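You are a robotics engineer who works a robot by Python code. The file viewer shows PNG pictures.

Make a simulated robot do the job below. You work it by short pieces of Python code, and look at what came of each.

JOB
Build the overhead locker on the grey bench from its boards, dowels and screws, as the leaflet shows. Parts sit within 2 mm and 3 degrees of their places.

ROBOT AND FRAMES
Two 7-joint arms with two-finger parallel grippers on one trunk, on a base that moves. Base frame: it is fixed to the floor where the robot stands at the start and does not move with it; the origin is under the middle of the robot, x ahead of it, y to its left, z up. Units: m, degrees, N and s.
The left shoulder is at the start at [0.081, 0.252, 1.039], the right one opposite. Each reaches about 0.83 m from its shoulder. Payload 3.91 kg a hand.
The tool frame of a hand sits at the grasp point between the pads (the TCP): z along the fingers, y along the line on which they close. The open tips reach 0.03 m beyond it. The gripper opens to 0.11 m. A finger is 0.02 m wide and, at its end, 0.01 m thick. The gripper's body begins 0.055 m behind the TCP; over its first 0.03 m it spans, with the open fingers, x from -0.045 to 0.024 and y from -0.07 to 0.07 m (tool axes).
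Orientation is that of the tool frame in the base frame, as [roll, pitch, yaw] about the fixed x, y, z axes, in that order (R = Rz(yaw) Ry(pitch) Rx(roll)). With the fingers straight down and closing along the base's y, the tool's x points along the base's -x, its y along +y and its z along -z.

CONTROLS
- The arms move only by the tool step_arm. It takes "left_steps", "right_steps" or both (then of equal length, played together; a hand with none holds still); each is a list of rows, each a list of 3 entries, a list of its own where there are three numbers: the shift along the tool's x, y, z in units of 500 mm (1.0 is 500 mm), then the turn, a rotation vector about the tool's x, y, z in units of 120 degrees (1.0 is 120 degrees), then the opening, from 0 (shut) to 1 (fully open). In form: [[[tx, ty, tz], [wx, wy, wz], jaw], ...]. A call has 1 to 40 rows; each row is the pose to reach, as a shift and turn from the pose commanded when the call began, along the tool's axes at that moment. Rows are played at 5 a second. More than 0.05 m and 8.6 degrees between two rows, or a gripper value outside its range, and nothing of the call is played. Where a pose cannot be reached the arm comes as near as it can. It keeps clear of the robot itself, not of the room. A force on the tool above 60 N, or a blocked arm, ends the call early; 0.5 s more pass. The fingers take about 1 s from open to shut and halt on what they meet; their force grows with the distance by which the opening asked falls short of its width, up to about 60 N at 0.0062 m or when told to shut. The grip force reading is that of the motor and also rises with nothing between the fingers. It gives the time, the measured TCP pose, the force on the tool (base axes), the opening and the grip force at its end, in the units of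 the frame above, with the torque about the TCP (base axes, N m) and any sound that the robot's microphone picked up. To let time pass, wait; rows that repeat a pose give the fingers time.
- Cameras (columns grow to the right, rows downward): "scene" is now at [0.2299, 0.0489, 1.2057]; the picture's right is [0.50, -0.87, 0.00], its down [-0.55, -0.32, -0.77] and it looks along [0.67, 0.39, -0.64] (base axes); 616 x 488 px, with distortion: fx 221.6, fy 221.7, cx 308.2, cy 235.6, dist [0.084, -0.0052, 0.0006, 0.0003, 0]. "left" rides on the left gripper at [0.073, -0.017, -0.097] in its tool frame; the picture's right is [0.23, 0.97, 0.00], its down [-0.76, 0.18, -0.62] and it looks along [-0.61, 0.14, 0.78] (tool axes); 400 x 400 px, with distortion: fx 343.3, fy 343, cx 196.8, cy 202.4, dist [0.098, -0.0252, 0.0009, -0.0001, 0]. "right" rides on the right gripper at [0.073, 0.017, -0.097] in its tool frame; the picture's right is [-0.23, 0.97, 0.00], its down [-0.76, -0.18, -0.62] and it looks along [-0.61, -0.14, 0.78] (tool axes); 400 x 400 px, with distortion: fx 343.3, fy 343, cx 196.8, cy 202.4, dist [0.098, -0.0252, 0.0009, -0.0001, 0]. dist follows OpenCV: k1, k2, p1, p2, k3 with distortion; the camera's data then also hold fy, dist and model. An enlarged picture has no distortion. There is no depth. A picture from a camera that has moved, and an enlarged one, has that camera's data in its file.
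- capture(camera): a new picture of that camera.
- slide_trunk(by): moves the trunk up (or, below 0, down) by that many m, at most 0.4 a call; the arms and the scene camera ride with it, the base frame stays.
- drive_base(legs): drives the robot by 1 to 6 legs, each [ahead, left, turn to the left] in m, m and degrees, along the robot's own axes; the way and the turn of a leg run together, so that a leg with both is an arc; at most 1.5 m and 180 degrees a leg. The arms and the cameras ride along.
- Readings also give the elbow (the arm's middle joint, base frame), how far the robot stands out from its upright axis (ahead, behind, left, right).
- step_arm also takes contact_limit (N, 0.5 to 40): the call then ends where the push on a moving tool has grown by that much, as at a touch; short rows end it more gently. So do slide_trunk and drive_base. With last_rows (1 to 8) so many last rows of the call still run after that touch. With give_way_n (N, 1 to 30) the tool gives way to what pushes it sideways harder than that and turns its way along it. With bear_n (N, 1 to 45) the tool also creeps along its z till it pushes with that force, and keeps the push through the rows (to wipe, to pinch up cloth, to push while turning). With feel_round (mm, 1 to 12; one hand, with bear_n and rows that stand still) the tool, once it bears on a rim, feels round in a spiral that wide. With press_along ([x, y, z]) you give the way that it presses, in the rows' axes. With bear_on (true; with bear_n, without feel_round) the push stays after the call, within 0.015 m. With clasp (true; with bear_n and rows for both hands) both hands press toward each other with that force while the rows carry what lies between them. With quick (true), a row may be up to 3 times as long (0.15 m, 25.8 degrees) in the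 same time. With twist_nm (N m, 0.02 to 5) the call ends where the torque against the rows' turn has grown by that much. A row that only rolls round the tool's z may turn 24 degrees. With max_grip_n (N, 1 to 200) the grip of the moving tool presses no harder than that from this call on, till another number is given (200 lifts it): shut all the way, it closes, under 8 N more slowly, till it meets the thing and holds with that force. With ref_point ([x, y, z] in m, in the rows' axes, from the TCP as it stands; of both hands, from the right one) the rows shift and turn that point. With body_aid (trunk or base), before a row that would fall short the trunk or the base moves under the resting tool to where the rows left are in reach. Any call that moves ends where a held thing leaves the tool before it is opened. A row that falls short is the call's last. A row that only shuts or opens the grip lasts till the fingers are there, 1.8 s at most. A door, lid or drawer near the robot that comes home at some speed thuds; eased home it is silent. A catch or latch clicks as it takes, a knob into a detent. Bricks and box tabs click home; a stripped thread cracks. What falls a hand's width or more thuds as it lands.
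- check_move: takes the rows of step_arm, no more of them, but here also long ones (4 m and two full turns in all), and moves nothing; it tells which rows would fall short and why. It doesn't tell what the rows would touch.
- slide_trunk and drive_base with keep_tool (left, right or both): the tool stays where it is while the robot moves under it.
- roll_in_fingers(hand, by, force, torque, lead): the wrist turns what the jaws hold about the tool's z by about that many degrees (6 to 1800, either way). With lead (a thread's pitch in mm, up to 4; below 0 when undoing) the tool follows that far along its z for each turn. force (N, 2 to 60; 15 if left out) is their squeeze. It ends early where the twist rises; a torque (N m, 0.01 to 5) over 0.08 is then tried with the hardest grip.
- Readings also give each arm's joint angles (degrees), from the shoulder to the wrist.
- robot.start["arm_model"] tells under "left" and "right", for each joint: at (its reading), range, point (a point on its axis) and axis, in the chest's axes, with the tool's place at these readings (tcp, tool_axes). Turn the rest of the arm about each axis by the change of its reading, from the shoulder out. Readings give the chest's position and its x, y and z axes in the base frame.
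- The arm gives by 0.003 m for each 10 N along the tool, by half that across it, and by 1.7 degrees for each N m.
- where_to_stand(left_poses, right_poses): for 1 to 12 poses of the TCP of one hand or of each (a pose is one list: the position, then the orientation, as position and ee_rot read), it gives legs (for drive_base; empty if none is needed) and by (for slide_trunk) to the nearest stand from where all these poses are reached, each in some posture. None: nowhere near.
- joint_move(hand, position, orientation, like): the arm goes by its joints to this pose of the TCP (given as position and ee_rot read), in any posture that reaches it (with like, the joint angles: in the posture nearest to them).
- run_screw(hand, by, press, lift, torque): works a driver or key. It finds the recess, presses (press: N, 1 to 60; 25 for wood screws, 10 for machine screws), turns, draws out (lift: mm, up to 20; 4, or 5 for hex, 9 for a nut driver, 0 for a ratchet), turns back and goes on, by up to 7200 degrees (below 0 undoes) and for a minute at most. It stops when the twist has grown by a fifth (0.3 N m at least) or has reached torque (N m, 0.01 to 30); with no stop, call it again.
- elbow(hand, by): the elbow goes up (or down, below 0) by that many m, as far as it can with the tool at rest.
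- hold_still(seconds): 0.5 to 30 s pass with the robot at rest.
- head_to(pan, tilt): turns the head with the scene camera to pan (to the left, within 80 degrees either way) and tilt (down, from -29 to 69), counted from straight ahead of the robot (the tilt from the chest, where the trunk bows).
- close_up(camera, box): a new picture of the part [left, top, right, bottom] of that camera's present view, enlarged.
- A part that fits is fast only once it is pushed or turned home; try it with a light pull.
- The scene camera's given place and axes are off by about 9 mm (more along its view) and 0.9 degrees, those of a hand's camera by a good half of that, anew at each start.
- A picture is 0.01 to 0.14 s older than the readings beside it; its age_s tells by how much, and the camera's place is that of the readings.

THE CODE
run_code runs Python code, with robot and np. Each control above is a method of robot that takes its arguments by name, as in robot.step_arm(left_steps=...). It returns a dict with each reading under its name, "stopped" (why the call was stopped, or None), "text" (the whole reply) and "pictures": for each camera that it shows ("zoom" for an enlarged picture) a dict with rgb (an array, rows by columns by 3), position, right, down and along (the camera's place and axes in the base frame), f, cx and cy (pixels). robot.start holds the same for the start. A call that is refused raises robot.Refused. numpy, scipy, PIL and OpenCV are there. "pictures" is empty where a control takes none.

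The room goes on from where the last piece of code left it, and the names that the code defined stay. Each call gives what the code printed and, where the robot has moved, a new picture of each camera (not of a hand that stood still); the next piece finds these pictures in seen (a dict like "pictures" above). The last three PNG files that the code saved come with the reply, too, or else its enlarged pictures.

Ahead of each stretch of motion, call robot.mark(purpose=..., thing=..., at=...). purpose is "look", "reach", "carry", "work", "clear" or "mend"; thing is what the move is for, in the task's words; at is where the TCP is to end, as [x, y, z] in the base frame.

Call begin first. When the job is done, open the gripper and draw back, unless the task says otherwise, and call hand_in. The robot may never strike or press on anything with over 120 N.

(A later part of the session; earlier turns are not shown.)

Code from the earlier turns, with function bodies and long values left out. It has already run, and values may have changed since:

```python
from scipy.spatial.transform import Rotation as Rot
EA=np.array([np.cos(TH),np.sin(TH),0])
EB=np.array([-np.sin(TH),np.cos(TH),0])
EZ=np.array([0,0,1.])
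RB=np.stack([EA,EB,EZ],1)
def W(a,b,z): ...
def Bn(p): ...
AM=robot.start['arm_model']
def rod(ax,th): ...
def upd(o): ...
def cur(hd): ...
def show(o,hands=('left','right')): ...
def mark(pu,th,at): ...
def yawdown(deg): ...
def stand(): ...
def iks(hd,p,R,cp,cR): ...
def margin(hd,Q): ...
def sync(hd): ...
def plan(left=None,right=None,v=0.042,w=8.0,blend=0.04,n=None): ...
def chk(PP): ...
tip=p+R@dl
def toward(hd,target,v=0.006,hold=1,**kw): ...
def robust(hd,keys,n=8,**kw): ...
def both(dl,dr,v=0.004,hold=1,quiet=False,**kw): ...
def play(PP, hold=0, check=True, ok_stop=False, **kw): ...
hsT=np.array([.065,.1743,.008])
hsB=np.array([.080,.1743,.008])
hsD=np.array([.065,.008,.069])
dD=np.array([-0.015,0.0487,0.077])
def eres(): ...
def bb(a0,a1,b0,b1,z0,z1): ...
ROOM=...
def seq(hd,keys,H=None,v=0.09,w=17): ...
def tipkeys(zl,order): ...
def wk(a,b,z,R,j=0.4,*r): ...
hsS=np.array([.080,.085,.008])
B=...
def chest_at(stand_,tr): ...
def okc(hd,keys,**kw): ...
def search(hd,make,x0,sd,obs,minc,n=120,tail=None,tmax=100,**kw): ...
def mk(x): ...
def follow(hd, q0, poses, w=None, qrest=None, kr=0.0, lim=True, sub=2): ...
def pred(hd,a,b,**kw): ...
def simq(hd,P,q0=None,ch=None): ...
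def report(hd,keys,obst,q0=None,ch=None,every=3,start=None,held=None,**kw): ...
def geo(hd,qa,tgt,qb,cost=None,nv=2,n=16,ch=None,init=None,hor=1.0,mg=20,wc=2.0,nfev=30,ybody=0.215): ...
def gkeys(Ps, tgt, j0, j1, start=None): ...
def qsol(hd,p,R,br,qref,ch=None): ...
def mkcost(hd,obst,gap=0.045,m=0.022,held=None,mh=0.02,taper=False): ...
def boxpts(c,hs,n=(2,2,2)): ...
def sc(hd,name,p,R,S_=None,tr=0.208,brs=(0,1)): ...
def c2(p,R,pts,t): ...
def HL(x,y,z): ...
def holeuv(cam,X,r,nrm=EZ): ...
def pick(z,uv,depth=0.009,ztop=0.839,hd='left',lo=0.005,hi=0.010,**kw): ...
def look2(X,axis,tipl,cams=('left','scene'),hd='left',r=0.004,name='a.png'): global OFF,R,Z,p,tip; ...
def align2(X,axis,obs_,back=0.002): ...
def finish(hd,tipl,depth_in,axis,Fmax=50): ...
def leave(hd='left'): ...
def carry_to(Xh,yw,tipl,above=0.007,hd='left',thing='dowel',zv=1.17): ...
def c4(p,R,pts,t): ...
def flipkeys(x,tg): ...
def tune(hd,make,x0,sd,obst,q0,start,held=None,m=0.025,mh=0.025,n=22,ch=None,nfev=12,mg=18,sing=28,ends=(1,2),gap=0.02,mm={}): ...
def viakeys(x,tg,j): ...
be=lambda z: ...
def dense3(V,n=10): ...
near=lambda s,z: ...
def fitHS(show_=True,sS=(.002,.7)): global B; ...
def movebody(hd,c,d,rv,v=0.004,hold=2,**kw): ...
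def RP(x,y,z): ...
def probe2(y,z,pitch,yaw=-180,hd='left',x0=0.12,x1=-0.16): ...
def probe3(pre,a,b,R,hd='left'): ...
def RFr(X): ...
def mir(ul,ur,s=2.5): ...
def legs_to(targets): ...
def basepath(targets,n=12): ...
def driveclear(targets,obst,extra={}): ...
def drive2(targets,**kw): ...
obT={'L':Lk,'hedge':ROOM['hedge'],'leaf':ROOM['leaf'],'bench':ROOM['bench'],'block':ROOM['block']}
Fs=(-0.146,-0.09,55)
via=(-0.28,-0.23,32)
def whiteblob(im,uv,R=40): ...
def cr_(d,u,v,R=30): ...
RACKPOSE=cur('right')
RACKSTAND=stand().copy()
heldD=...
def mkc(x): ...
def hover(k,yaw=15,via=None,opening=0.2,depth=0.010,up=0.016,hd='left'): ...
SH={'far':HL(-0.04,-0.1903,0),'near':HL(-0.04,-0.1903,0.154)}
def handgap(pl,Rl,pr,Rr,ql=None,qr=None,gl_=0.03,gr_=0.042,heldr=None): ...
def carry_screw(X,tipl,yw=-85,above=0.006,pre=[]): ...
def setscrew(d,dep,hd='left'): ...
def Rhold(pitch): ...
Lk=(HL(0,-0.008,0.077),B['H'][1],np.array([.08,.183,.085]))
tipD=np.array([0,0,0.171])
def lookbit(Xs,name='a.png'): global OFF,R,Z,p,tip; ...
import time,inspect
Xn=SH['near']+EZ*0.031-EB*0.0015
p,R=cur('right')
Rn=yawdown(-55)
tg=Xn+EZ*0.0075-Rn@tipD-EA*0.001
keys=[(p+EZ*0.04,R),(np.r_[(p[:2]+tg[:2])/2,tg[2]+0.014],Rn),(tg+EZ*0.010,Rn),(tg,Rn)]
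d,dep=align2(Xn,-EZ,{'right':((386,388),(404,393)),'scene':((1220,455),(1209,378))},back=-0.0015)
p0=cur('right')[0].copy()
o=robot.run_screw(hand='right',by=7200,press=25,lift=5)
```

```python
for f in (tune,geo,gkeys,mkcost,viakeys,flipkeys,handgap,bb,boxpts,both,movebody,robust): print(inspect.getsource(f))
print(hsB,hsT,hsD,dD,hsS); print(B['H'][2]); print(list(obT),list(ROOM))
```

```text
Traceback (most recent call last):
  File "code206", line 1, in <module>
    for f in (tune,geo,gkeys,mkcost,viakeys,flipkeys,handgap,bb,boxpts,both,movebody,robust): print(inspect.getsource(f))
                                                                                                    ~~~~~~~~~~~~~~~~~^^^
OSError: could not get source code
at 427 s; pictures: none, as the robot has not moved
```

```python
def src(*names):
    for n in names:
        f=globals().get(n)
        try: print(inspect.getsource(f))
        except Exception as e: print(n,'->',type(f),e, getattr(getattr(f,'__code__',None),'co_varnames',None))
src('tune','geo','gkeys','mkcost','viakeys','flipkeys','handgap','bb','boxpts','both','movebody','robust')
print(hsB,hsT,hsD,dD,hsS); print(B['H'][2]); print(list(obT),list(ROOM))
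```

```text
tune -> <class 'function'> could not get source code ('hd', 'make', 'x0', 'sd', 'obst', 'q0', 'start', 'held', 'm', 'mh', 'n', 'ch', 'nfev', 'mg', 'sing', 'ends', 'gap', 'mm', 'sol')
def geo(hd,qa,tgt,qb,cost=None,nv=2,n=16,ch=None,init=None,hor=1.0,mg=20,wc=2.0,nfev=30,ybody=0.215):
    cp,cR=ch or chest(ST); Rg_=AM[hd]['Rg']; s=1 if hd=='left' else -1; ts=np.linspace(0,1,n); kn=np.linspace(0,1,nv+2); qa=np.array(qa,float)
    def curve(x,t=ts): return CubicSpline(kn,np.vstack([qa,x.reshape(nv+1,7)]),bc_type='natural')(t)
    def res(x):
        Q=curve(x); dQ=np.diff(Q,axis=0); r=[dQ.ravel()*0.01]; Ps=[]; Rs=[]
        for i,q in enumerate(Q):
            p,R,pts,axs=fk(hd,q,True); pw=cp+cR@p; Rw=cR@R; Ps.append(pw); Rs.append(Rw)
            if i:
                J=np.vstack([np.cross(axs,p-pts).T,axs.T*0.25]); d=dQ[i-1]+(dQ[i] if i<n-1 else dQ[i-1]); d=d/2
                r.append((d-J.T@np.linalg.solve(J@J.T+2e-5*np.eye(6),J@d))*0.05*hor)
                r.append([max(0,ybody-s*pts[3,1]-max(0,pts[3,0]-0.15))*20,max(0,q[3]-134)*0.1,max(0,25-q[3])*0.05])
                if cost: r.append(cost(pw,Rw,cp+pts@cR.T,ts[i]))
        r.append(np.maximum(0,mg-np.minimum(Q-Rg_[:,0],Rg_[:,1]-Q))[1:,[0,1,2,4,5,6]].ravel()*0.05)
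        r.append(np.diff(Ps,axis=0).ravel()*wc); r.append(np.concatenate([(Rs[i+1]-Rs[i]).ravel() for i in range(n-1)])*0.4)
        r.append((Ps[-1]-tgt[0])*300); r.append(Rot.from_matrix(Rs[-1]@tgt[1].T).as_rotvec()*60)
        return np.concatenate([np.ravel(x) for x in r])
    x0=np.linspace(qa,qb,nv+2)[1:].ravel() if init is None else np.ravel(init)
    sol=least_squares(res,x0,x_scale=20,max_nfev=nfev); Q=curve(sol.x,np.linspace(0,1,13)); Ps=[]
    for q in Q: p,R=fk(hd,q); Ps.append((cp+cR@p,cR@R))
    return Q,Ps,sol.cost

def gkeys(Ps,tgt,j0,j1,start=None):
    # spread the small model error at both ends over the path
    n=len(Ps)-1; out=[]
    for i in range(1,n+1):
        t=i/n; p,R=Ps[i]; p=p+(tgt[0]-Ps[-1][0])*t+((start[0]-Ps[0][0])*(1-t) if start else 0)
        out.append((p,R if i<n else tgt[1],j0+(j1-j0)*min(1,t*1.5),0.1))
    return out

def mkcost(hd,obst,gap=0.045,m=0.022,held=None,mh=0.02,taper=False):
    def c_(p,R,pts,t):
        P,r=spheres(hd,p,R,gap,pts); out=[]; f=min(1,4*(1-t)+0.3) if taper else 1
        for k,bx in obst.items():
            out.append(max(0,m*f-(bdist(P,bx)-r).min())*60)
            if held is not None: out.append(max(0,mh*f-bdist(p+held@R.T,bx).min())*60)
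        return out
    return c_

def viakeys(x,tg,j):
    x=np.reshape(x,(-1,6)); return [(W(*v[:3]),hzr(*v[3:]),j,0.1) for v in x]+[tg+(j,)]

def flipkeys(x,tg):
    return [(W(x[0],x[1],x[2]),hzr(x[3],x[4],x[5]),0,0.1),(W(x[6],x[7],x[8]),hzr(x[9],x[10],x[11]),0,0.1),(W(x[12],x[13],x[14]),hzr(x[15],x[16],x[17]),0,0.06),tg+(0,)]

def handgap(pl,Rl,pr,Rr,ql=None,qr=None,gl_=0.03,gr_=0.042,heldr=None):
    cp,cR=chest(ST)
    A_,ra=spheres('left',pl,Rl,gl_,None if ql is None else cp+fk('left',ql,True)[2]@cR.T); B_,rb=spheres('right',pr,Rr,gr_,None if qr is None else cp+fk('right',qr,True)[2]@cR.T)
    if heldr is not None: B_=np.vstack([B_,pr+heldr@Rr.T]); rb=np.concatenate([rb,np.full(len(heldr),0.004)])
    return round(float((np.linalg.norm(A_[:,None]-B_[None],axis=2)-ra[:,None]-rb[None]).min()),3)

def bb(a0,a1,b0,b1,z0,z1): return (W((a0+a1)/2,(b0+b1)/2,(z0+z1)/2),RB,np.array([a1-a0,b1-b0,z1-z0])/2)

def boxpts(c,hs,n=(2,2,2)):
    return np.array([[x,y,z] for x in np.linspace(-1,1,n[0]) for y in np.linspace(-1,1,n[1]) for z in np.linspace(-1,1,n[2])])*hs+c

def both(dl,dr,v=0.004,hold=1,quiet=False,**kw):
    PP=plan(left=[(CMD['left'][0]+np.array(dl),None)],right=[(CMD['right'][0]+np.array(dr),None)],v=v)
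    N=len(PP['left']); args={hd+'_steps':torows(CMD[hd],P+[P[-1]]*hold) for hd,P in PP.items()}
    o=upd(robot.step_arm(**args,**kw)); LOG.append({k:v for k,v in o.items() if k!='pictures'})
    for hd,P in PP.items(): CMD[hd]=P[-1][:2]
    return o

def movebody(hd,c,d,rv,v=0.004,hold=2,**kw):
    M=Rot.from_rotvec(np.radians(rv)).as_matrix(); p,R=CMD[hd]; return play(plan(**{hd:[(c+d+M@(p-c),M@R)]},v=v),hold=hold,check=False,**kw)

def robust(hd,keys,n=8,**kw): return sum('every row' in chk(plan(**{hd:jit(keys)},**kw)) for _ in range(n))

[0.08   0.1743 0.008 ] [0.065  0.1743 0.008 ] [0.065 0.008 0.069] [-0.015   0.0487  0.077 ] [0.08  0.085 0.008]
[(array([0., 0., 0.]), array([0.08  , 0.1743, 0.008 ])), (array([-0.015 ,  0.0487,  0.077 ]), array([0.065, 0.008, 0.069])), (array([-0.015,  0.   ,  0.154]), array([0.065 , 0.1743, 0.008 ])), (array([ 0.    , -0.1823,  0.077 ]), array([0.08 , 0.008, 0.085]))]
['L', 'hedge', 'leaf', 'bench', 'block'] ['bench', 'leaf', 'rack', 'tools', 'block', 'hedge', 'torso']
at 427 s; pictures: none, as the robot has not moved
```

```python
print(AM['left']['Rg'].tolist(),AM['right']['Rg'].tolist())
cH,RH,partsH=B['H']
def turnposes(hd,camside,S_,tr,zmid=1.07,a_end=0.125,n=12,sgn=1):
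    # camside -1: camera toward the robot at the start
    C0=HL(0,0.0487,0.077); x=0.025 if hd=='left' else -0.05
    p0=HL(x,0.0487,0.077); z=-RH[:,0] if hd=='left' else RH[:,0]; xx=-RH[:,2]*camside; R0=np.column_stack([xx,np.cross(z,xx),z])
    out=[]
    for i in range(n+1):
        t=i/n; M=rod(RH[:,0],sgn*np.pi*t); zz=np.interp(t,[0,0.35,0.7,0.9,1],[C0[2],1.0,zmid,zmid-0.005,1.018]); C=W(Bn(C0)[0]+(a_end-Bn(C0)[0])*t,Bn(C0)[1],zz)
        out.append((C+M@(p0-C0),M@R0))
    return out
S_=np.array([-0.26,-0.447,0])
for tr in (0.208,0.1):
  ch=chest_at(S_,tr)
  for hd in ('left','right'):
    for cs in (-1,1):
      for br in (0,1):
        P=turnposes(hd,cs,S_,tr); r=iks(hd,P[0][0],P[0][1],*ch)
        if r is None: print(hd,cs,'none'); continue
        Q0=r[0][0,br]; s=1 if hd=='left' else -1; el=r[1]; best=None
        for q0,e in list(zip(Q0,el))[::3]:
            if margin(hd,q0)<3 or s*e[1]<0.19: continue
            Q,E,pts=simq(hd,P,q0,ch); m=margin(hd,Q).min()
            if E.max()<0.002 and (best is None or m>best[0]): best=(m,Q,pts)
        if best: print(tr,hd,cs,br,'m',round(best[0]),best[1][0].round().astype(int).tolist(),best[1][-1].round().astype(int).tolist(),'elb',Bn(best[2][0][3]).round(2),Bn(best[2][-1][3]).round(2))
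        else: print(tr,hd,cs,br,'-')
```

```text
[[-66.0, 170.0], [-23.0, 147.0], [-147.0, 147.0], [2.0, 144.0], [-164.0, 164.0], [-115.0, 115.0], [-172.0, 172.0]] [[-66.0, 170.0], [-23.0, 147.0], [-147.0, 147.0], [2.0, 144.0], [-164.0, 164.0], [-115.0, 115.0], [-172.0, 172.0]]
0.208 left -1 0 m 6 [67, 32, -108, 85, -158, -41, -59] [102, 26, -141, 102, -115, -50, 101] elb [-0.   -0.04  1.09] [ 0.06 -0.07  1.25]
0.208 left -1 1 -
0.208 left 1 0 -
0.208 left 1 1 m 34 [34, 28, -56, 85, -43, 47, -15] [73, 40, -99, 102, 13, 30, 138] elb [-0.11 -0.06  0.99] [-0.01 -0.    1.13]
0.208 right -1 0 m 2 [31, 36, -52, 86, 142, -53, -18] [53, 49, -73, 104, 162, -38, 162] elb [-0.13 -0.88  1.  ] [-0.08 -0.93  1.09]
0.208 right -1 1 -
0.208 right 1 0 -
0.208 right 1 1 m 32 [42, 41, -70, 86, -20, 48, -30] [85, 48, -115, 104, 27, 40, 126] elb [-0.09 -0.9   1.03] [-0.02 -0.93  1.19]
0.1 left -1 0 m 8 [97, 43, -111, 114, -144, -26, -67] [137, 34, -139, 125, -105, -40, 96] elb [0.05 0.01 1.04] [ 0.08 -0.02  1.22]
0.1 left -1 1 m 17 [28, 7, -16, 114, -90, 73, -155] [38, 1, -12, 125, -96, 80, 47] elb [-0.16 -0.16  0.81] [-0.1  -0.19  0.82]
0.1 left 1 0 m 17 [28, 7, -16, 114, 90, -73, -155] [38, 1, -12, 125, 84, -80, 47] elb [-0.16 -0.16  0.81] [-0.1  -0.19  0.82]
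0.1 left 1 1 m 24 [64, 43, -69, 114, -37, 26, -5] [111, 47, -107, 125, 40, 18, 123] elb [-0.03  0.01  0.94] [0.05 0.03 1.11]
0.1 right -1 0 m 1 [101, 54, -116, 116, -151, -34, -61] [142, 46, -146, 127, -121, -42, 107] elb [ 0.01 -0.95  1.07] [ 0.03 -0.93  1.22]
0.1 right -1 1 m 16 [25, 1, 1, 116, -89, 90, -156] [37, 4, 0, 127, -87, 87, 46] elb [-0.18 -0.71  0.8 ] [-0.11 -0.72  0.82]
0.1 right 1 0 m 16 [25, 1, 1, 116, 91, -90, -156] [37, 4, 0, 127, 93, -87, 46] elb [-0.18 -0.71  0.8 ] [-0.11 -0.72  0.82]
0.1 right 1 1 m 21 [59, 54, -64, 116, -28, 33, -13] [114, 60, -111, 127, 24, 26, 137] elb [-0.07 -0.95  0.96] [-0.01 -0.97  1.12]
at 427 s; pictures: none, as the robot has not moved
```

```python
Sx=stand(); print(Sx)
PL=turnposes('left',1,S_,0.208); PR=turnposes('right',1,S_,0.208)
Rg_l=PL[0][1]; print((RB.T@Rg_l).round(2))
pl,Rl=cur('left'); back=pl-Rl[:,2]*0.075
Qb,_,_=simq('left',plan(left=[(back,Rl)])['left']); qb0=Qb[-1]; print(qb0.round())
obs1={'L':Lk,'bench':obT['bench'],'block':obT['block'],'leaf':obT['leaf']}
res=[]
for tgp in [RP(0.36,0.20,1.0),RP(0.38,0.18,0.98),RP(0.33,0.22,1.02)]:
    tg=(tgp,Rg_l); qb=qsol('left',tgp,Rg_l,1,np.array([45,35,-65,95,-35,45,0]))
    t0=time.time(); Q,Ps,c=geo('left',qb0,tg,qb,cost=mkcost('left',obs1))
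    print(Bn(tgp),qb.round(),c,time.time()-t0); print(Q[::2].round().astype(int)); print([Bn(x[0]).round(2).tolist() for x in Ps[::2]])
    keys=[(back,Rl,0.4)]+gkeys(Ps,tg,0.4,0.4,(back,Rl)); report('left',keys,obs1,every=4); res.append(keys)
```

```text
[-0.2603 -0.4468  0.1   ]
[[ 1.   -0.   -0.01]
 [-0.01 -0.   -1.  ]
 [ 0.    1.   -0.  ]]
[ 74.  49. -69. 101. 118. -55. -55.]
[ 0.0997 -0.2468  1.    ] [ 32.  61. -49. 101. -23.  59. -17.] 0.17164868428040939 10.745622158050537
[[  74   49  -69  101  118  -55  -55]
 [  71   54  -73  110   99  -37  -48]
 [  66   58  -76  116   82  -19  -48]
 [  58   60  -79  117   70    0  -57]
 [  55   62  -84  115   56   18  -63]
 [  61   64  -93  109   34   37  -56]
 [  74   65 -104  100    7   56  -42]]
[[0.2, -0.34, 1.08], [0.21, -0.33, 1.05], [0.2, -0.33, 1.04], [0.17, -0.32, 1.01], [0.16, -0.3, 1.0], [0.14, -0.28, 1.01], [0.1, -0.25, 1.0]]
   0 [73, 42, -73, 99, 112, -49, -51] elb [-0.0, 0.0, 1.15] tcp [0.2, -0.39, 1.04] 
   4 [71, 54, -73, 110, 99, -36, -49] elb [-0.05, 0.05, 1.16] tcp [0.21, -0.33, 1.05] 
   8 [58, 60, -77, 117, 74, -4, -57] elb [-0.1, 0.07, 1.13] tcp [0.18, -0.32, 1.02] 
   12 [60, 63, -92, 112, 50, 28, -63] elb [-0.11, 0.08, 1.14] tcp [0.15, -0.3, 1.0] 
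   16 [74, 65, -106, 102, 15, 52, -47] elb [-0.1, 0.09, 1.18] tcp [0.11, -0.26, 1.0] 
   18 [77, 65, -108, 101, 9, 56, -43] elb [-0.1, 0.09, 1.18] tcp [0.1, -0.25, 1.0] 
rows 19 margin 39.0 maxstep 9.0 maxerr 0.0 {'L': (-0.03, 0)}
[ 0.1197 -0.2668  0.98  ] [ 37.  56. -54.  95. -23.  59. -19.] 0.166626213032433 10.511056900024414
[[  74   49  -69  101  118  -55  -55]
 [  71   52  -73  108   99  -37  -49]
 [  66   55  -76  113   82  -19  -49]
 [  59   57  -79  114   70   -1  -58]
 [  55   57  -85  110   57   17  -64]
 [  62   58  -95  104   36   36  -59]
 [  75   59 -108   95   11   56  -45]]
[[0.2, -0.34, 1.08], [0.21, -0.33, 1.05], [0.21, -0.33, 1.03], [0.19, -0.33, 1.0], [0.17, -0.32, 0.98], [0.16, -0.31, 0.99], [0.12, -0.27, 0.98]]
   0 [73, 42, -73, 99, 112, -49, -51] elb [-0.0, 0.0, 1.15] tcp [0.2, -0.39, 1.04] 
   4 [71, 53, -74, 108, 99, -37, -49] elb [-0.04, 0.05, 1.16] tcp [0.21, -0.33, 1.05] 
   8 [59, 56, -77, 114, 74, -5, -58] elb [-0.08, 0.06, 1.13] tcp [0.19, -0.33, 1.01] 
   12 [60, 58, -93, 108, 51, 27, -65] elb [-0.09, 0.07, 1.13] tcp [0.17, -0.32, 0.98] 
   16 [75, 59, -109, 97, 19, 52, -50] elb [-0.07, 0.07, 1.17] tcp [0.13, -0.28, 0.98] 
   18 [78, 59, -111, 95, 13, 56, -47] elb [-0.07, 0.07, 1.17] tcp [0.12, -0.27, 0.98] 
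rows 19 margin 36.0 maxstep 9.0 maxerr 0.0 {'L': (-0.03, 0)}
[ 0.0697 -0.2268  1.02  ] [ 29.  69. -49. 107. -17.  58. -21.] 0.17772030898488286 10.12620234489441
[[ 74  49 -69 101 118 -55 -55]
 [ 70  56 -72 112  99 -36 -48]
 [ 65  63 -75 120  82 -18 -47]
 [ 57  67 -78 123  70   1 -55]
 [ 53  69 -83 121  55  20 -61]
 [ 58  71 -90 115  32  38 -54]
 [ 69  73 -98 107   2  56 -38]]
[[0.2, -0.34, 1.08], [0.2, -0.32, 1.05], [0.18, -0.31, 1.05], [0.15, -0.3, 1.03], [0.13, -0.28, 1.02], [0.11, -0.26, 1.03], [0.07, -0.23, 1.02]]
   0 [73, 42, -73, 99, 112, -49, -51] elb [-0.0, 0.0, 1.15] tcp [0.2, -0.39, 1.04] 
   4 [71, 56, -73, 112, 100, -36, -49] elb [-0.06, 0.06, 1.17] tcp [0.2, -0.32, 1.06] 
   8 [57, 66, -77, 123, 74, -2, -56] elb [-0.12, 0.09, 1.15] tcp [0.16, -0.3, 1.03] 
   12 [58, 70, -90, 118, 47, 29, -61] elb [-0.14, 0.1, 1.16] tcp [0.12, -0.27, 1.02] 
   16 [70, 73, -101, 109, 11, 52, -43] elb [-0.14, 0.11, 1.19] tcp [0.08, -0.24, 1.03] 
   18 [73, 73, -102, 107, 4, 56, -40] elb [-0.14, 0.11, 1.19] tcp [0.07, -0.23, 1.02] 
rows 19 margin 32.0 maxstep 9.0 maxerr 0.0 {'L': (-0.03, 0)}
at 427 s; pictures: none, as the robot has not moved
```

```python
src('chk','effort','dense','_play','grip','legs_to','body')
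keysL=res[0]
pr,Rr=cur('right'); keysR=[(pr+EZ*0.05,Rr),(RP(0.37,-0.22,1.375),yawdown(-55))]
report('right',keysR,obT,every=0,held=heldD)
print(chk(plan(left=keysL,right=keysR)))
print(RACKSTAND,Bn(RACKPOSE[0]),Fs,via)
```

```text
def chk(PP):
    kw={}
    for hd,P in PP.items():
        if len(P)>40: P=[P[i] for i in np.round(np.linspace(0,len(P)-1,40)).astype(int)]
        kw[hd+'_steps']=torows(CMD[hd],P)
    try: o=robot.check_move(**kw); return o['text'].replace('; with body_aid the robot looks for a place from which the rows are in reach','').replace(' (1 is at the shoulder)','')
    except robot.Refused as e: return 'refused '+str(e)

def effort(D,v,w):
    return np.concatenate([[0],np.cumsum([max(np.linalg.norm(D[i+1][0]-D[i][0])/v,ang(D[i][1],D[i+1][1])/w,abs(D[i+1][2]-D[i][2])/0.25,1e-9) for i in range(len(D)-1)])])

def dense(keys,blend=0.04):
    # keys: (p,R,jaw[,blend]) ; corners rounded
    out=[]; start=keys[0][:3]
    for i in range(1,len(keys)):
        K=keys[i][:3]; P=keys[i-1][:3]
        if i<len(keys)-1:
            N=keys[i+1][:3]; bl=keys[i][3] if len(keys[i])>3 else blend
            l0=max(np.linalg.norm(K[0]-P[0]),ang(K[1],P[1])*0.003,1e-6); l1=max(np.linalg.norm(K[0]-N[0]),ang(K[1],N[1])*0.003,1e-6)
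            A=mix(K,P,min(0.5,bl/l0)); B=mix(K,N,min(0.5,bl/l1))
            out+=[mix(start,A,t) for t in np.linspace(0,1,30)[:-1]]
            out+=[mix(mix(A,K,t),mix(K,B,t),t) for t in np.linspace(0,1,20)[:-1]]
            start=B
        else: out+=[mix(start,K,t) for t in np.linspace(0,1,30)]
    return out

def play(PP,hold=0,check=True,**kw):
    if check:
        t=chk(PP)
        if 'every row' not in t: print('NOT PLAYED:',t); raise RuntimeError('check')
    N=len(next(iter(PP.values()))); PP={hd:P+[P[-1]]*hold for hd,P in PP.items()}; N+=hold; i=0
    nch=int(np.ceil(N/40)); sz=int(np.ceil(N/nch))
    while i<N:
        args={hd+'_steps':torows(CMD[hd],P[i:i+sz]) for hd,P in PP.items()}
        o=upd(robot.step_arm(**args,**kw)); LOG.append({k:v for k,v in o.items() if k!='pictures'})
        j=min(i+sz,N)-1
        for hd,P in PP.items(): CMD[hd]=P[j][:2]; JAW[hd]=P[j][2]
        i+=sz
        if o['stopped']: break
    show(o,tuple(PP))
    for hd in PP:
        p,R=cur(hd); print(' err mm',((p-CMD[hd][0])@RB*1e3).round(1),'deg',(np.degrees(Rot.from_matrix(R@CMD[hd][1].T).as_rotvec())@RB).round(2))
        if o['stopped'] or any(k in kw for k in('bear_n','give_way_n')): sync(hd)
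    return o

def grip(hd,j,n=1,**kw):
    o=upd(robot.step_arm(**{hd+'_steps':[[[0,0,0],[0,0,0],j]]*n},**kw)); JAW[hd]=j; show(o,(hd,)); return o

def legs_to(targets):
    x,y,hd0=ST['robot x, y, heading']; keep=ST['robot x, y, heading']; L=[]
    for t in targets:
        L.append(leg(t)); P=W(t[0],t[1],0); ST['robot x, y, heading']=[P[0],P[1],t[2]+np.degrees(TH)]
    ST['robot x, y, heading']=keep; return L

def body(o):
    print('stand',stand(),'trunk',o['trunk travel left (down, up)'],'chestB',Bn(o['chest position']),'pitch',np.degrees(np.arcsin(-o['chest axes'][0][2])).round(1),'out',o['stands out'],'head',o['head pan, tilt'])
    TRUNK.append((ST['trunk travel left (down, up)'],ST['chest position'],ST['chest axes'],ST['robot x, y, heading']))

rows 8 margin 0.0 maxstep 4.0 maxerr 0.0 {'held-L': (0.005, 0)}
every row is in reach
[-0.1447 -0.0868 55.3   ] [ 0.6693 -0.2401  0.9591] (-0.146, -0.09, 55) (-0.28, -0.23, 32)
at 427 s; pictures: scene
```

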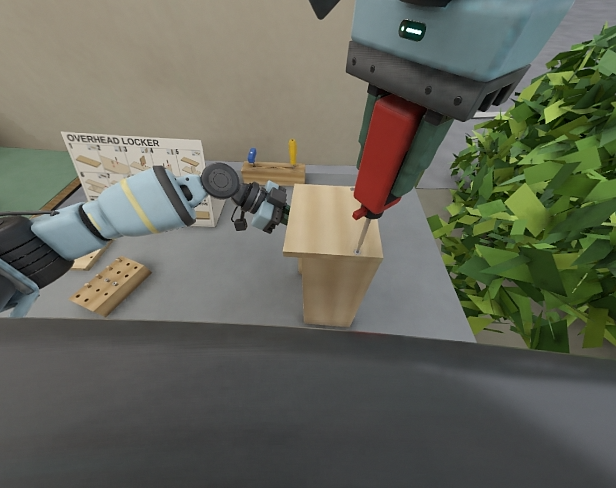

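```python
def atstand(p,R,S0,S1):
    M=RB@rod(EZ,np.radians(S1[2]-S0[2]))@RB.T; return W(S1[0],S1[1],0)+M@(p-W(S0[0],S0[1],0)),M@R
chF=chest_at(Fs,0.208)
for tp in [RP(0.37,-0.22,1.365),RP(0.38,-0.13,1.365),RP(0.33,-0.10,1.365)]:
    keysR=[(pr+EZ*0.045,Rr),(tp,yawdown(-55))]
    Q=report('right',keysR,obT,every=20,held=heldD)
    p1,R1=atstand(tp,yawdown(-55),Sx,Fs); print(Bn(p1))
    Rk=RACKPOSE[1]
    kk=[(W(0.459,-0.015,1.325),Rk),(W(0.638,-0.166,1.157),Rk),(RACKPOSE[0]+EZ*0.11,Rk),(RACKPOSE[0]+EZ*0.072,Rk)]
    report('right',kk,{k:ROOM[k] for k in('leaf','tools','rack')},q0=Q[-1],ch=chF,start=(p1,R1,0),held=heldD,every=4)
```

```text
0 [133, 24, -82, 106, -52, 100, -41] elb [0.01, -0.81, 1.44] tcp [0.04, -0.51, 1.32] 
   7 [133, 41, -83, 97, -58, 115, -61] elb [-0.03, -0.9, 1.41] tcp [0.11, -0.67, 1.36] 
rows 8 margin 0.0 maxstep 4.0 maxerr 0.0 {'hedge': (0.059, 7), 'held-L': (0.005, 0)}
[0.2467 0.0862 1.365 ]
   0 [134, 43, -84, 97, -58, 115, -63] elb [0.36, -0.17, 1.41] tcp [0.25, 0.08, 1.36] 
   4 [140, 58, -99, 92, -66, 115, -88] elb [0.37, -0.25, 1.39] tcp [0.38, 0.02, 1.34] 
   8 [140, 70, -107, 83, -79, 113, -113] elb [0.38, -0.31, 1.34] tcp [0.51, -0.06, 1.28] 
   12 [132, 77, -112, 68, -87, 102, -136] elb [0.38, -0.34, 1.3] tcp [0.61, -0.14, 1.18] 
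   16 [119, 80, -118, 52, -82, 86, -155] elb [0.38, -0.34, 1.27] tcp [0.67, -0.24, 1.06] 
   18 [114, 80, -119, 50, -78, 81, -157] elb [0.38, -0.34, 1.26] tcp [0.67, -0.24, 1.03] 
rows 19 margin 0.0 maxstep 7.0 maxerr 0.0 {'tools': (-0.004, 18), 'held-tools': (-0.015, 17), 'held-rack': (0.01, 18)}
   0 [133, 24, -82, 106, -52, 100, -41] elb [0.01, -0.81, 1.44] tcp [0.04, -0.51, 1.32] 
   5 [133, 28, -84, 91, -57, 111, -55] elb [0.0, -0.83, 1.43] tcp [0.12, -0.58, 1.36] 
rows 6 margin 4.0 maxstep 5.0 maxerr 0.0 {'held-L': (0.005, 0)}
[0.1789 0.1461 1.365 ]
   0 [133, 30, -84, 91, -58, 111, -56] elb [0.32, -0.1, 1.43] tcp [0.19, 0.14, 1.36] 
   4 [133, 49, -88, 95, -63, 115, -73] elb [0.37, -0.2, 1.39] tcp [0.31, 0.07, 1.35] 
   8 [142, 63, -104, 85, -72, 115, -102] elb [0.37, -0.28, 1.37] tcp [0.45, -0.01, 1.32] 
   12 [136, 75, -109, 78, -84, 109, -123] elb [0.38, -0.33, 1.32] tcp [0.56, -0.1, 1.23] 
   16 [127, 79, -115, 59, -87, 95, -147] elb [0.38, -0.34, 1.29] tcp [0.65, -0.19, 1.13] 
   20 [114, 80, -119, 50, -78, 81, -157] elb [0.38, -0.34, 1.26] tcp [0.67, -0.24, 1.03] 
rows 21 margin 0.0 maxstep 7.0 maxerr 0.0 {'tools': (-0.004, 20), 'held-tools': (-0.015, 19), 'held-rack': (0.01, 20)}
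   0 [136, 24, -81, 101, -50, 104, -43] elb [-0.0, -0.81, 1.45] tcp [0.04, -0.52, 1.36] 
   1 [136, 27, -82, 98, -52, 107, -45] elb [-0.0, -0.83, 1.45] tcp [0.07, -0.55, 1.36] 
rows 2 margin 8.0 maxstep 3.0 maxerr 0.0 {'held-L': (0.037, 0)}
[0.1256 0.1225 1.365 ]
   0 [135, 29, -82, 99, -52, 108, -46] elb [0.31, -0.1, 1.44] tcp [0.13, 0.12, 1.36] 
   4 [133, 48, -85, 101, -59, 114, -64] elb [0.37, -0.19, 1.4] tcp [0.27, 0.06, 1.35] 
   8 [142, 61, -102, 90, -69, 115, -94] elb [0.37, -0.27, 1.38] tcp [0.42, 0.0, 1.33] 
   12 [138, 73, -108, 81, -82, 111, -118] elb [0.38, -0.32, 1.33] tcp [0.54, -0.08, 1.25] 
   16 [130, 77, -113, 63, -87, 99, -142] elb [0.38, -0.34, 1.3] tcp [0.63, -0.17, 1.16] 
   20 [115, 80, -119, 51, -79, 82, -156] elb [0.38, -0.34, 1.27] tcp [0.67, -0.24, 1.04] 
   21 [114, 80, -119, 50, -78, 81, -157] elb [0.38, -0.34, 1.26] tcp [0.67, -0.24, 1.03] 
rows 22 margin 0.0 maxstep 8.0 maxerr 0.0 {'tools': (-0.004, 21), 'held-tools': (-0.015, 20), 'held-rack': (0.01, 21)}
at 427 s; pictures: none, as the robot has not moved
```

```python
tp=pr+EZ*0.05
mark('clear','driver and locker',tp)
o=play(plan(left=[(None,None,0.4)],right=[(pr+EZ*0.025,Rr),(tp,yawdown(-55))],v=0.02),check=False)
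mark('clear','locker (left hand lets go)',keysL[-1][0])
o=play(plan(left=keysL))
p,R=cur('right')
driveclear([via,Fs],obT,{'drv':p+heldD@R.T})
```

```text
t 428.0 stopped: None
left B [ 0.1955 -0.3991  1.038 ] rpyB [179.8  57.   89.4] F [ 0.  -0.3 -0.4] T [-0.03 -0.    0.02] gap 0.0435 gf 0.0 q [72.5, 40.8, -73.9, 99.1, 111.2, -47.8, -51.0] elb [-0.    -0.002  1.143]
right B [ 0.0379 -0.5135  1.3652] rpyB [-179.8    0.3  124.9] F [ 0.3 -0.2 -3.8] T [ 0.    0.02 -0.02] gap 0.0416 gf 59.8 q [137.1, 22.1, -80.7, 99.7, -49.4, 105.2, -38.8] elb [-0.003 -0.799  1.457]
left joints allow a turn about the tool's z of: [120.0, -250.0]|right joints allow a turn about the tool's z of: [0.0, -140.0]|stops so far: 1, the hardest at 118 N
 err mm [-0.2 -0.  -0.2] deg [-0.   -0.11  0.03]
 err mm [-3.2 -0.8 -1.2] deg [-0.36 -0.01 -0.1 ]
t 432.2 stopped: None
left B [ 0.0977 -0.2447  0.999 ] rpyB [90.   0.1 -0.4] F [ 0.3 -0.1 -0.4] T [-0.03  0.01  0.01] gap 0.0435 gf 0.1 q [73.9, 65.5, -104.7, 100.6, 7.0, 56.1, -42.1] elb [-0.103  0.091  1.18 ]
left joints allow a turn about the tool's z of: [190.0, -230.0]|stops so far: 1, the hardest at 118 N
 err mm [-2.   2.1 -1. ] deg [-0.    0.12  0.07]
{('body', 'L'): (0.078, [-0.26, -0.3, 21.37]), ('body', 'bench'): (0.021, [-0.15, -0.09, 55.0]), ('right', 'L'): (0.063, [-0.21, -0.17, 43.5]), ('drv', 'L'): (0.046, [-0.25, -0.39, 8.07])}
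at 432 s; pictures: scene, right, left
```

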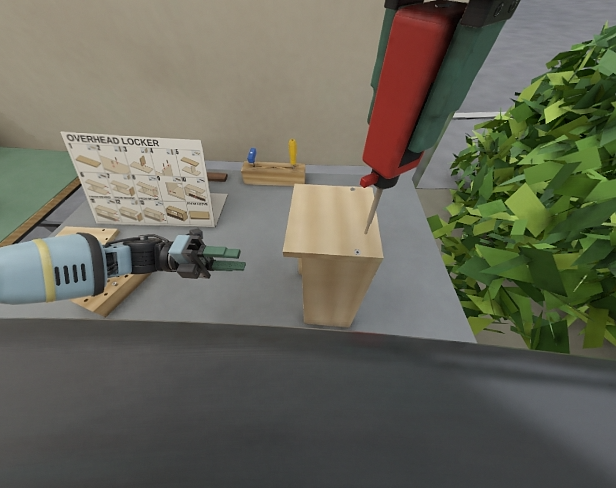

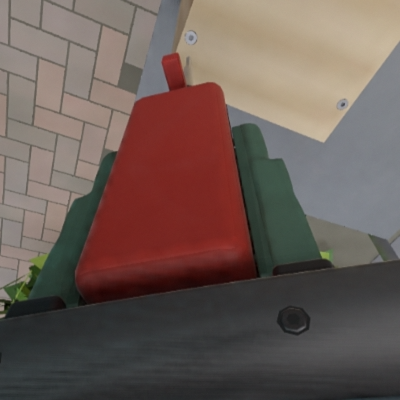

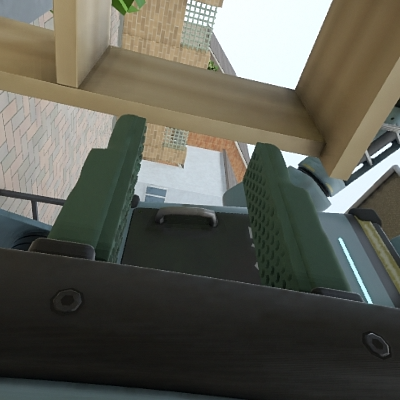

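```python
from PIL import Image
o1=robot.close_up(camera='scene',box=[135,145,215,230]); Image.fromarray(o1['pictures']['zoom']['rgb']).resize((1100,1100),Image.LANCZOS).save('a.png')
o2=robot.close_up(camera='scene',box=[70,160,150,230]); Image.fromarray(o2['pictures']['zoom']['rgb']).resize((1100,1000),Image.LANCZOS).save('b.png')
import os; print(sorted(os.listdir('.'))[:100])
```

```text
['.link', '.mark', '.new', '.shown', 'a.png', 'b.png', 'c.png', 'l.png', 'now.json', 'o.png', 'pics', 'printed.txt', 's.png']
at 432 s; pictures: a.png, b.png
```

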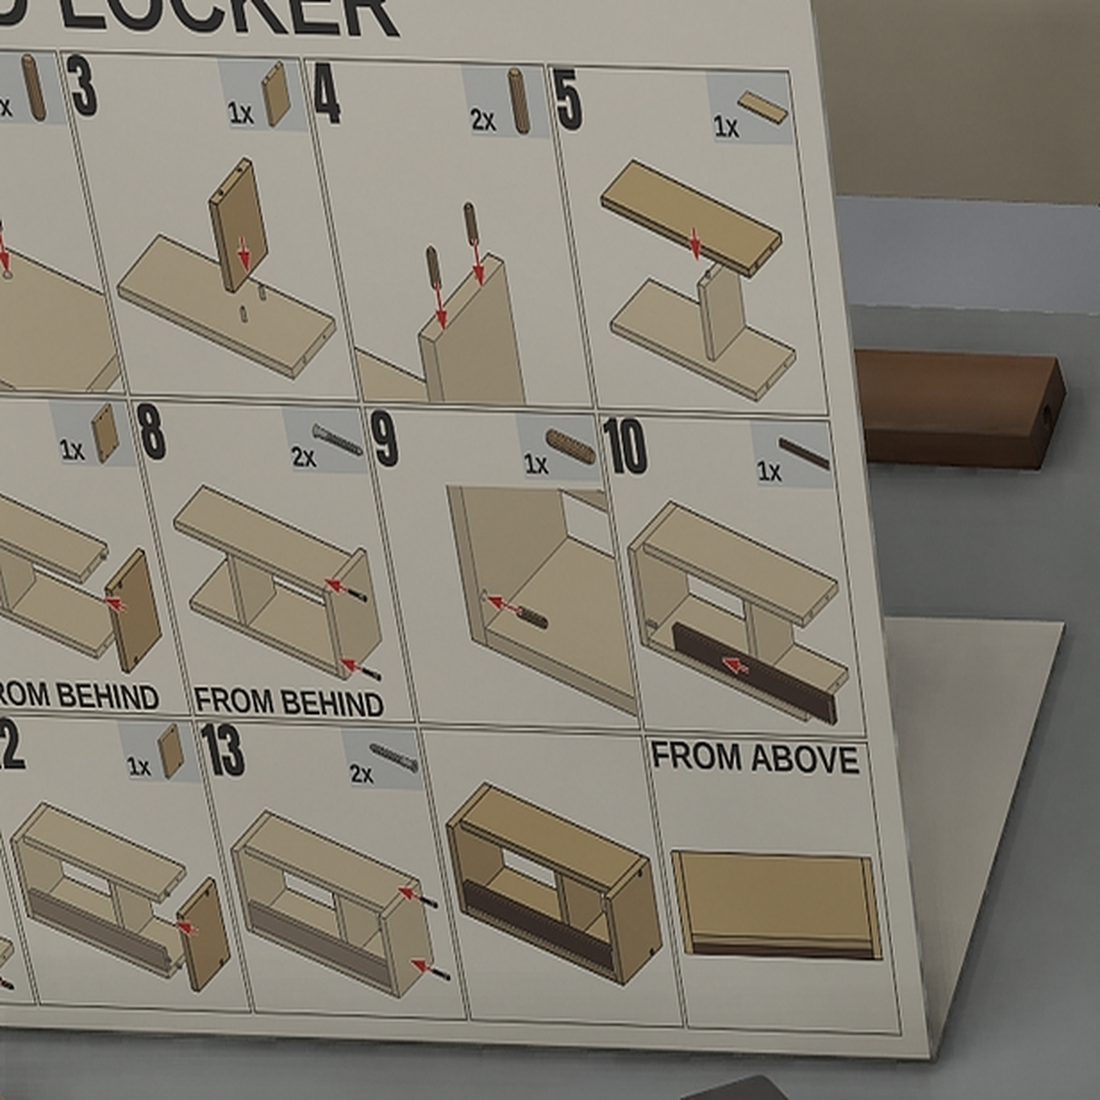

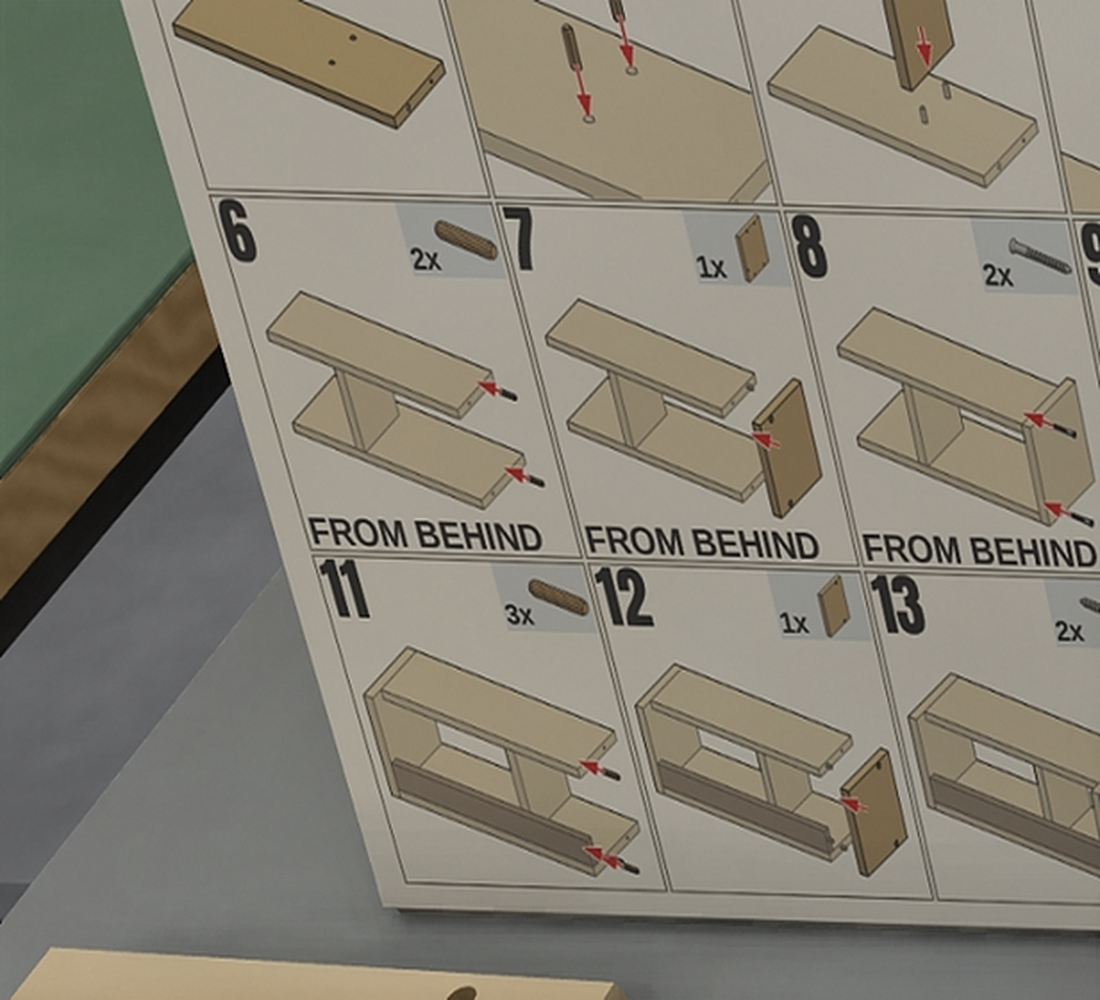

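```python
mark('carry','electric driver back to its rack',RACKPOSE[0])
o=drive2([via,Fs])
o=upd(robot.head_to(pan=-55,tilt=35)); 
Rk=RACKPOSE[1]
kk=[(W(0.459,-0.015,1.32),Rk),(W(0.638,-0.166,1.157),Rk),(RACKPOSE[0]+EZ*0.115,Rk),(RACKPOSE[0]+EZ*0.078,Rk)]
report('right',kk,{k:ROOM[k] for k in('leaf','tools','rack')},held=heldD,every=4)
print(chk(plan(right=kk)))
```

```text
legs [[0.042, 0.217, 31.9], [0.195, 0.009, 23.0]] None
stand [-0.1404 -0.094  54.6   ] trunk [-0.508, 0.006] chestB [-0.1494 -0.1024  1.257 ] pitch 8.6 out [0.459, 0.28, 0.614, 0.41] head [3.1, 52.1]
   0 [130, 22, -73, 100, -53, 111, -35] elb [0.3, -0.07, 1.43] tcp [0.09, 0.11, 1.36] 
   4 [129, 43, -77, 104, -57, 115, -54] elb [0.36, -0.17, 1.39] tcp [0.22, 0.07, 1.35] 
   8 [138, 59, -96, 95, -66, 115, -85] elb [0.38, -0.26, 1.38] tcp [0.38, 0.01, 1.33] 
   12 [137, 69, -104, 83, -79, 113, -112] elb [0.38, -0.31, 1.34] tcp [0.51, -0.06, 1.28] 
   16 [130, 76, -109, 68, -87, 103, -135] elb [0.38, -0.34, 1.3] tcp [0.61, -0.14, 1.18] 
   20 [117, 80, -115, 52, -83, 87, -155] elb [0.38, -0.35, 1.27] tcp [0.67, -0.24, 1.07] 
   22 [113, 79, -116, 51, -80, 82, -156] elb [0.38, -0.35, 1.26] tcp [0.67, -0.24, 1.04] 
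rows 23 margin 0.0 maxstep 8.0 maxerr 0.0 {'tools': (0.002, 22), 'held-leaf': (0.059, 11), 'held-tools': (-0.015, 21), 'held-rack': (0.016, 22)}
every row is in reach
at 439 s; pictures: scene, right, left
```

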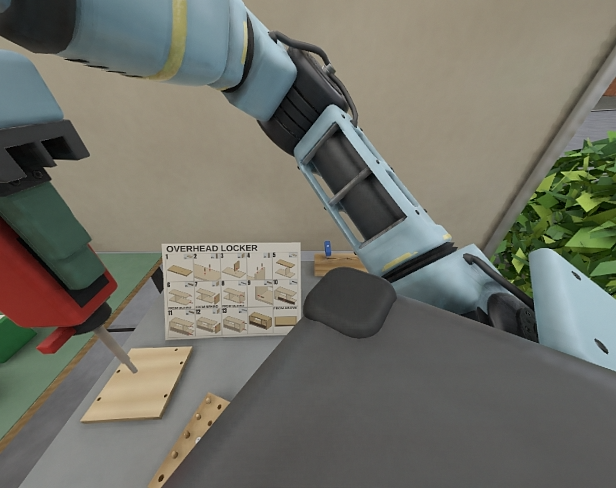

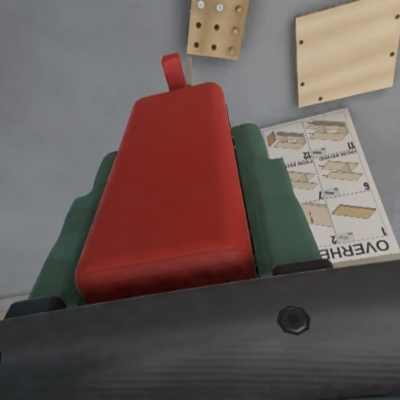

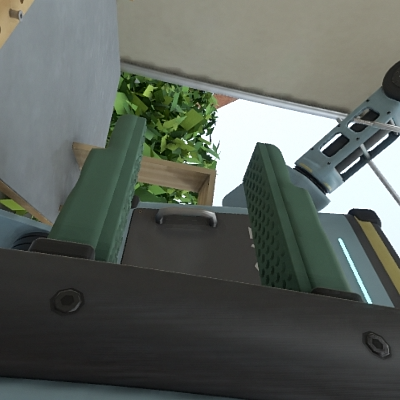

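```python
o=play(plan(right=kk),hold=1)
Xr=W(0.6695,-0.2393,0.850); lookbit(Xr); print(Bn(tip))
```

```text
t 444.0 stopped: None
right B [ 0.6699 -0.2404  1.0374] rpyB [ 179.3    0.3 -179.5] F [ 0.4 -0.1 -2.6] T [ 0.03  0.01 -0.01] gap 0.0416 gf 59.8 q [111.4, 79.6, -113.7, 51.3, -80.7, 82.3, -155.2] elb [ 0.38  -0.344  1.26 ]
right joints allow a turn about the tool's z of: [330.0, -10.0]|stops so far: 1, the hardest at 118 N
 err mm [ 0.7 -0.3  0.3] deg [ 0.1 -0.2 -0.3]
[ 0.6708 -0.2383  0.8664]
at 444 s; pictures: scene, right, a.png
```

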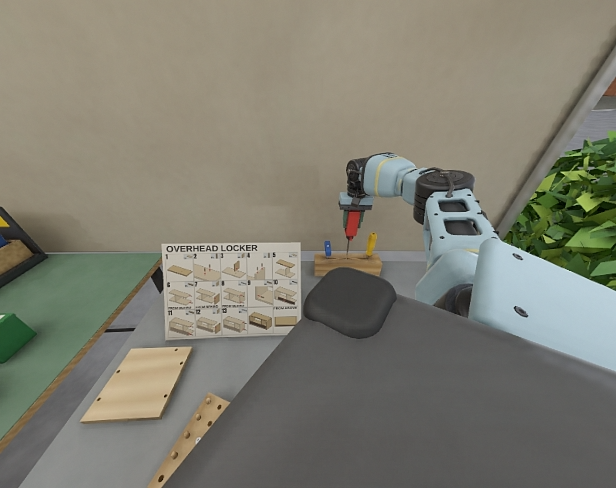

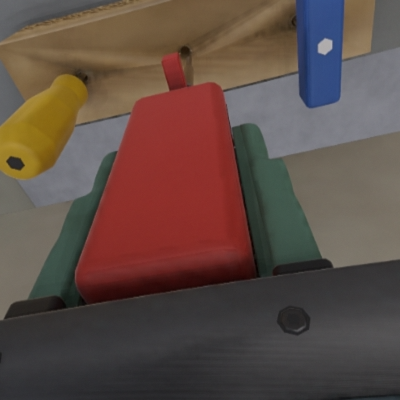

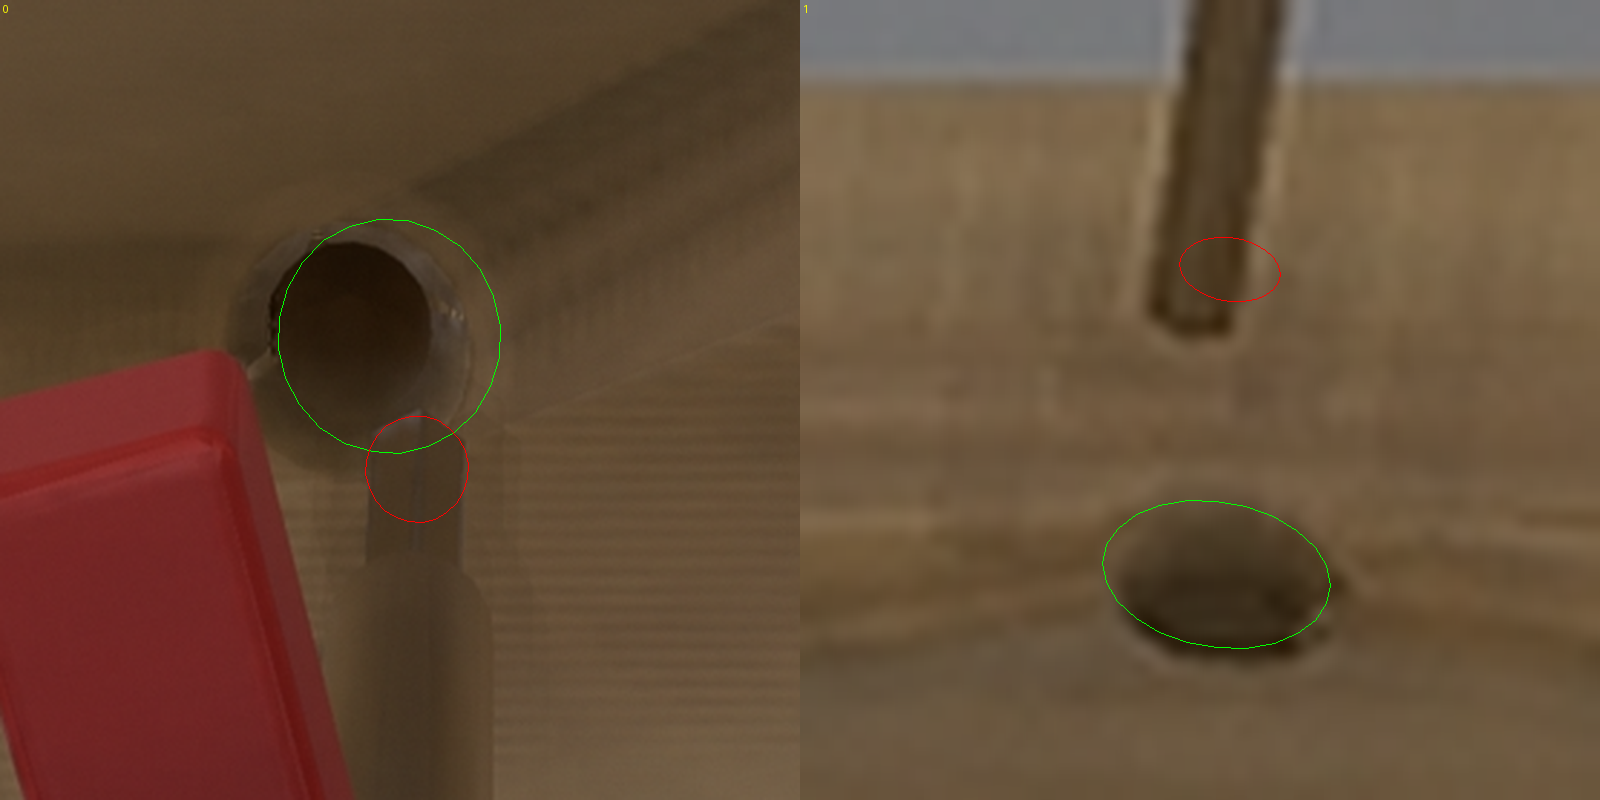

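```python
d,dep=align2(Xr,-EZ,{'right':((348,345),(416,462)),'scene':((1218,575),(1195,308))},back=-0.0015)
p,R=cur('right'); print((np.degrees(Rot.from_matrix(RACKPOSE[1]@R.T).as_rotvec())@RB).round(2),((RACKPOSE[0]-p)@RB*1e3).round(1))
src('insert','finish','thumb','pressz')
```

```text
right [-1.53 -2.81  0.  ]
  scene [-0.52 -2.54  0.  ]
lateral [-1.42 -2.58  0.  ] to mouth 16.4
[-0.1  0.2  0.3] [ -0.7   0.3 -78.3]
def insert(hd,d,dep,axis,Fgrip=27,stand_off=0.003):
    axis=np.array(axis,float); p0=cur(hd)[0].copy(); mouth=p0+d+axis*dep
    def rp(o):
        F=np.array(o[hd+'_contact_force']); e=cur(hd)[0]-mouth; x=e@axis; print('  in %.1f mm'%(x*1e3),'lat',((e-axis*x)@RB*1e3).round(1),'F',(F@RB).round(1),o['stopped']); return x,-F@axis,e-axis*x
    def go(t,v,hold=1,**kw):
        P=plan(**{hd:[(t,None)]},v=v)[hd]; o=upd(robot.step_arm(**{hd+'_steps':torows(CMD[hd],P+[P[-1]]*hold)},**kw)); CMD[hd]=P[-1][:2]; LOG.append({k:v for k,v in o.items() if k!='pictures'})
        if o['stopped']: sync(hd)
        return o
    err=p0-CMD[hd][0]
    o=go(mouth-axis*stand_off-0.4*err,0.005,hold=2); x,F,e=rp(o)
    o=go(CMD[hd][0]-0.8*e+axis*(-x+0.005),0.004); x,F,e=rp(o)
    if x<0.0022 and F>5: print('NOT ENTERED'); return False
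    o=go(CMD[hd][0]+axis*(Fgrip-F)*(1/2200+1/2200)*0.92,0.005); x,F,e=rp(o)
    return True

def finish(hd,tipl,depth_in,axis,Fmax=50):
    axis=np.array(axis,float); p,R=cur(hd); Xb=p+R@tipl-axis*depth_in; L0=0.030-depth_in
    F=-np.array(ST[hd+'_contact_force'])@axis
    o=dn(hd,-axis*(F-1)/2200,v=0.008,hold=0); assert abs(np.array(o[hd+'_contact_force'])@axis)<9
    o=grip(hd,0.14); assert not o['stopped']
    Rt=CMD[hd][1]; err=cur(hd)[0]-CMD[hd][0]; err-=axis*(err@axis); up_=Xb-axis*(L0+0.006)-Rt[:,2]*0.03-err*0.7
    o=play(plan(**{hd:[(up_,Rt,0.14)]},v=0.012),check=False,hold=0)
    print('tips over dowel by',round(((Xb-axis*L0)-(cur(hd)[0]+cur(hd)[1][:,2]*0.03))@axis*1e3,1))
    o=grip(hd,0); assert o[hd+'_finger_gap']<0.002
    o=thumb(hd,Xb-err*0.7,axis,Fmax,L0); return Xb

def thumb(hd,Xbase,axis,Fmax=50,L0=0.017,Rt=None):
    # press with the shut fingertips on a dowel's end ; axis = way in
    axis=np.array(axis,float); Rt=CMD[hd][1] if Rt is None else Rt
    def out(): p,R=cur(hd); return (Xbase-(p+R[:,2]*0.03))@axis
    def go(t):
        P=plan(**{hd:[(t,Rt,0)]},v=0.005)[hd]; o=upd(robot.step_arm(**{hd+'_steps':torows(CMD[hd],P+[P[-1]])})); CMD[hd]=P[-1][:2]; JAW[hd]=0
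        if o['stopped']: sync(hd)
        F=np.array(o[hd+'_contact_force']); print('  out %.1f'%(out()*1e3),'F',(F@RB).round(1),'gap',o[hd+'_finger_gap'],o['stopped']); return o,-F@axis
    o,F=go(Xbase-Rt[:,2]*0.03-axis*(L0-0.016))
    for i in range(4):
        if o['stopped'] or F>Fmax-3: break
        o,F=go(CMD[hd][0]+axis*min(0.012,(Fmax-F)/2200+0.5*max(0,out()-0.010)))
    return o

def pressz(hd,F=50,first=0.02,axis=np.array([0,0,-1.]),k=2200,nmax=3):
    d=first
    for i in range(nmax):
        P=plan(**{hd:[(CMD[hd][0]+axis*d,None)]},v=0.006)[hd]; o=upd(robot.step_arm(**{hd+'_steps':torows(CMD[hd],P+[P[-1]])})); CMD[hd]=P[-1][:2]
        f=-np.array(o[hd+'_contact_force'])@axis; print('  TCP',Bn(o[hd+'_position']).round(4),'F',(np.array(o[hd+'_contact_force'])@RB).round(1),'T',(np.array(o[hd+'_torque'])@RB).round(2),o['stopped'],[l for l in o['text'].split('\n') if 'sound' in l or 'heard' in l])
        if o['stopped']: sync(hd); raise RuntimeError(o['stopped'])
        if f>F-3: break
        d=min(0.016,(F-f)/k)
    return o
at 444 s; pictures: none, as the robot has not moved
```

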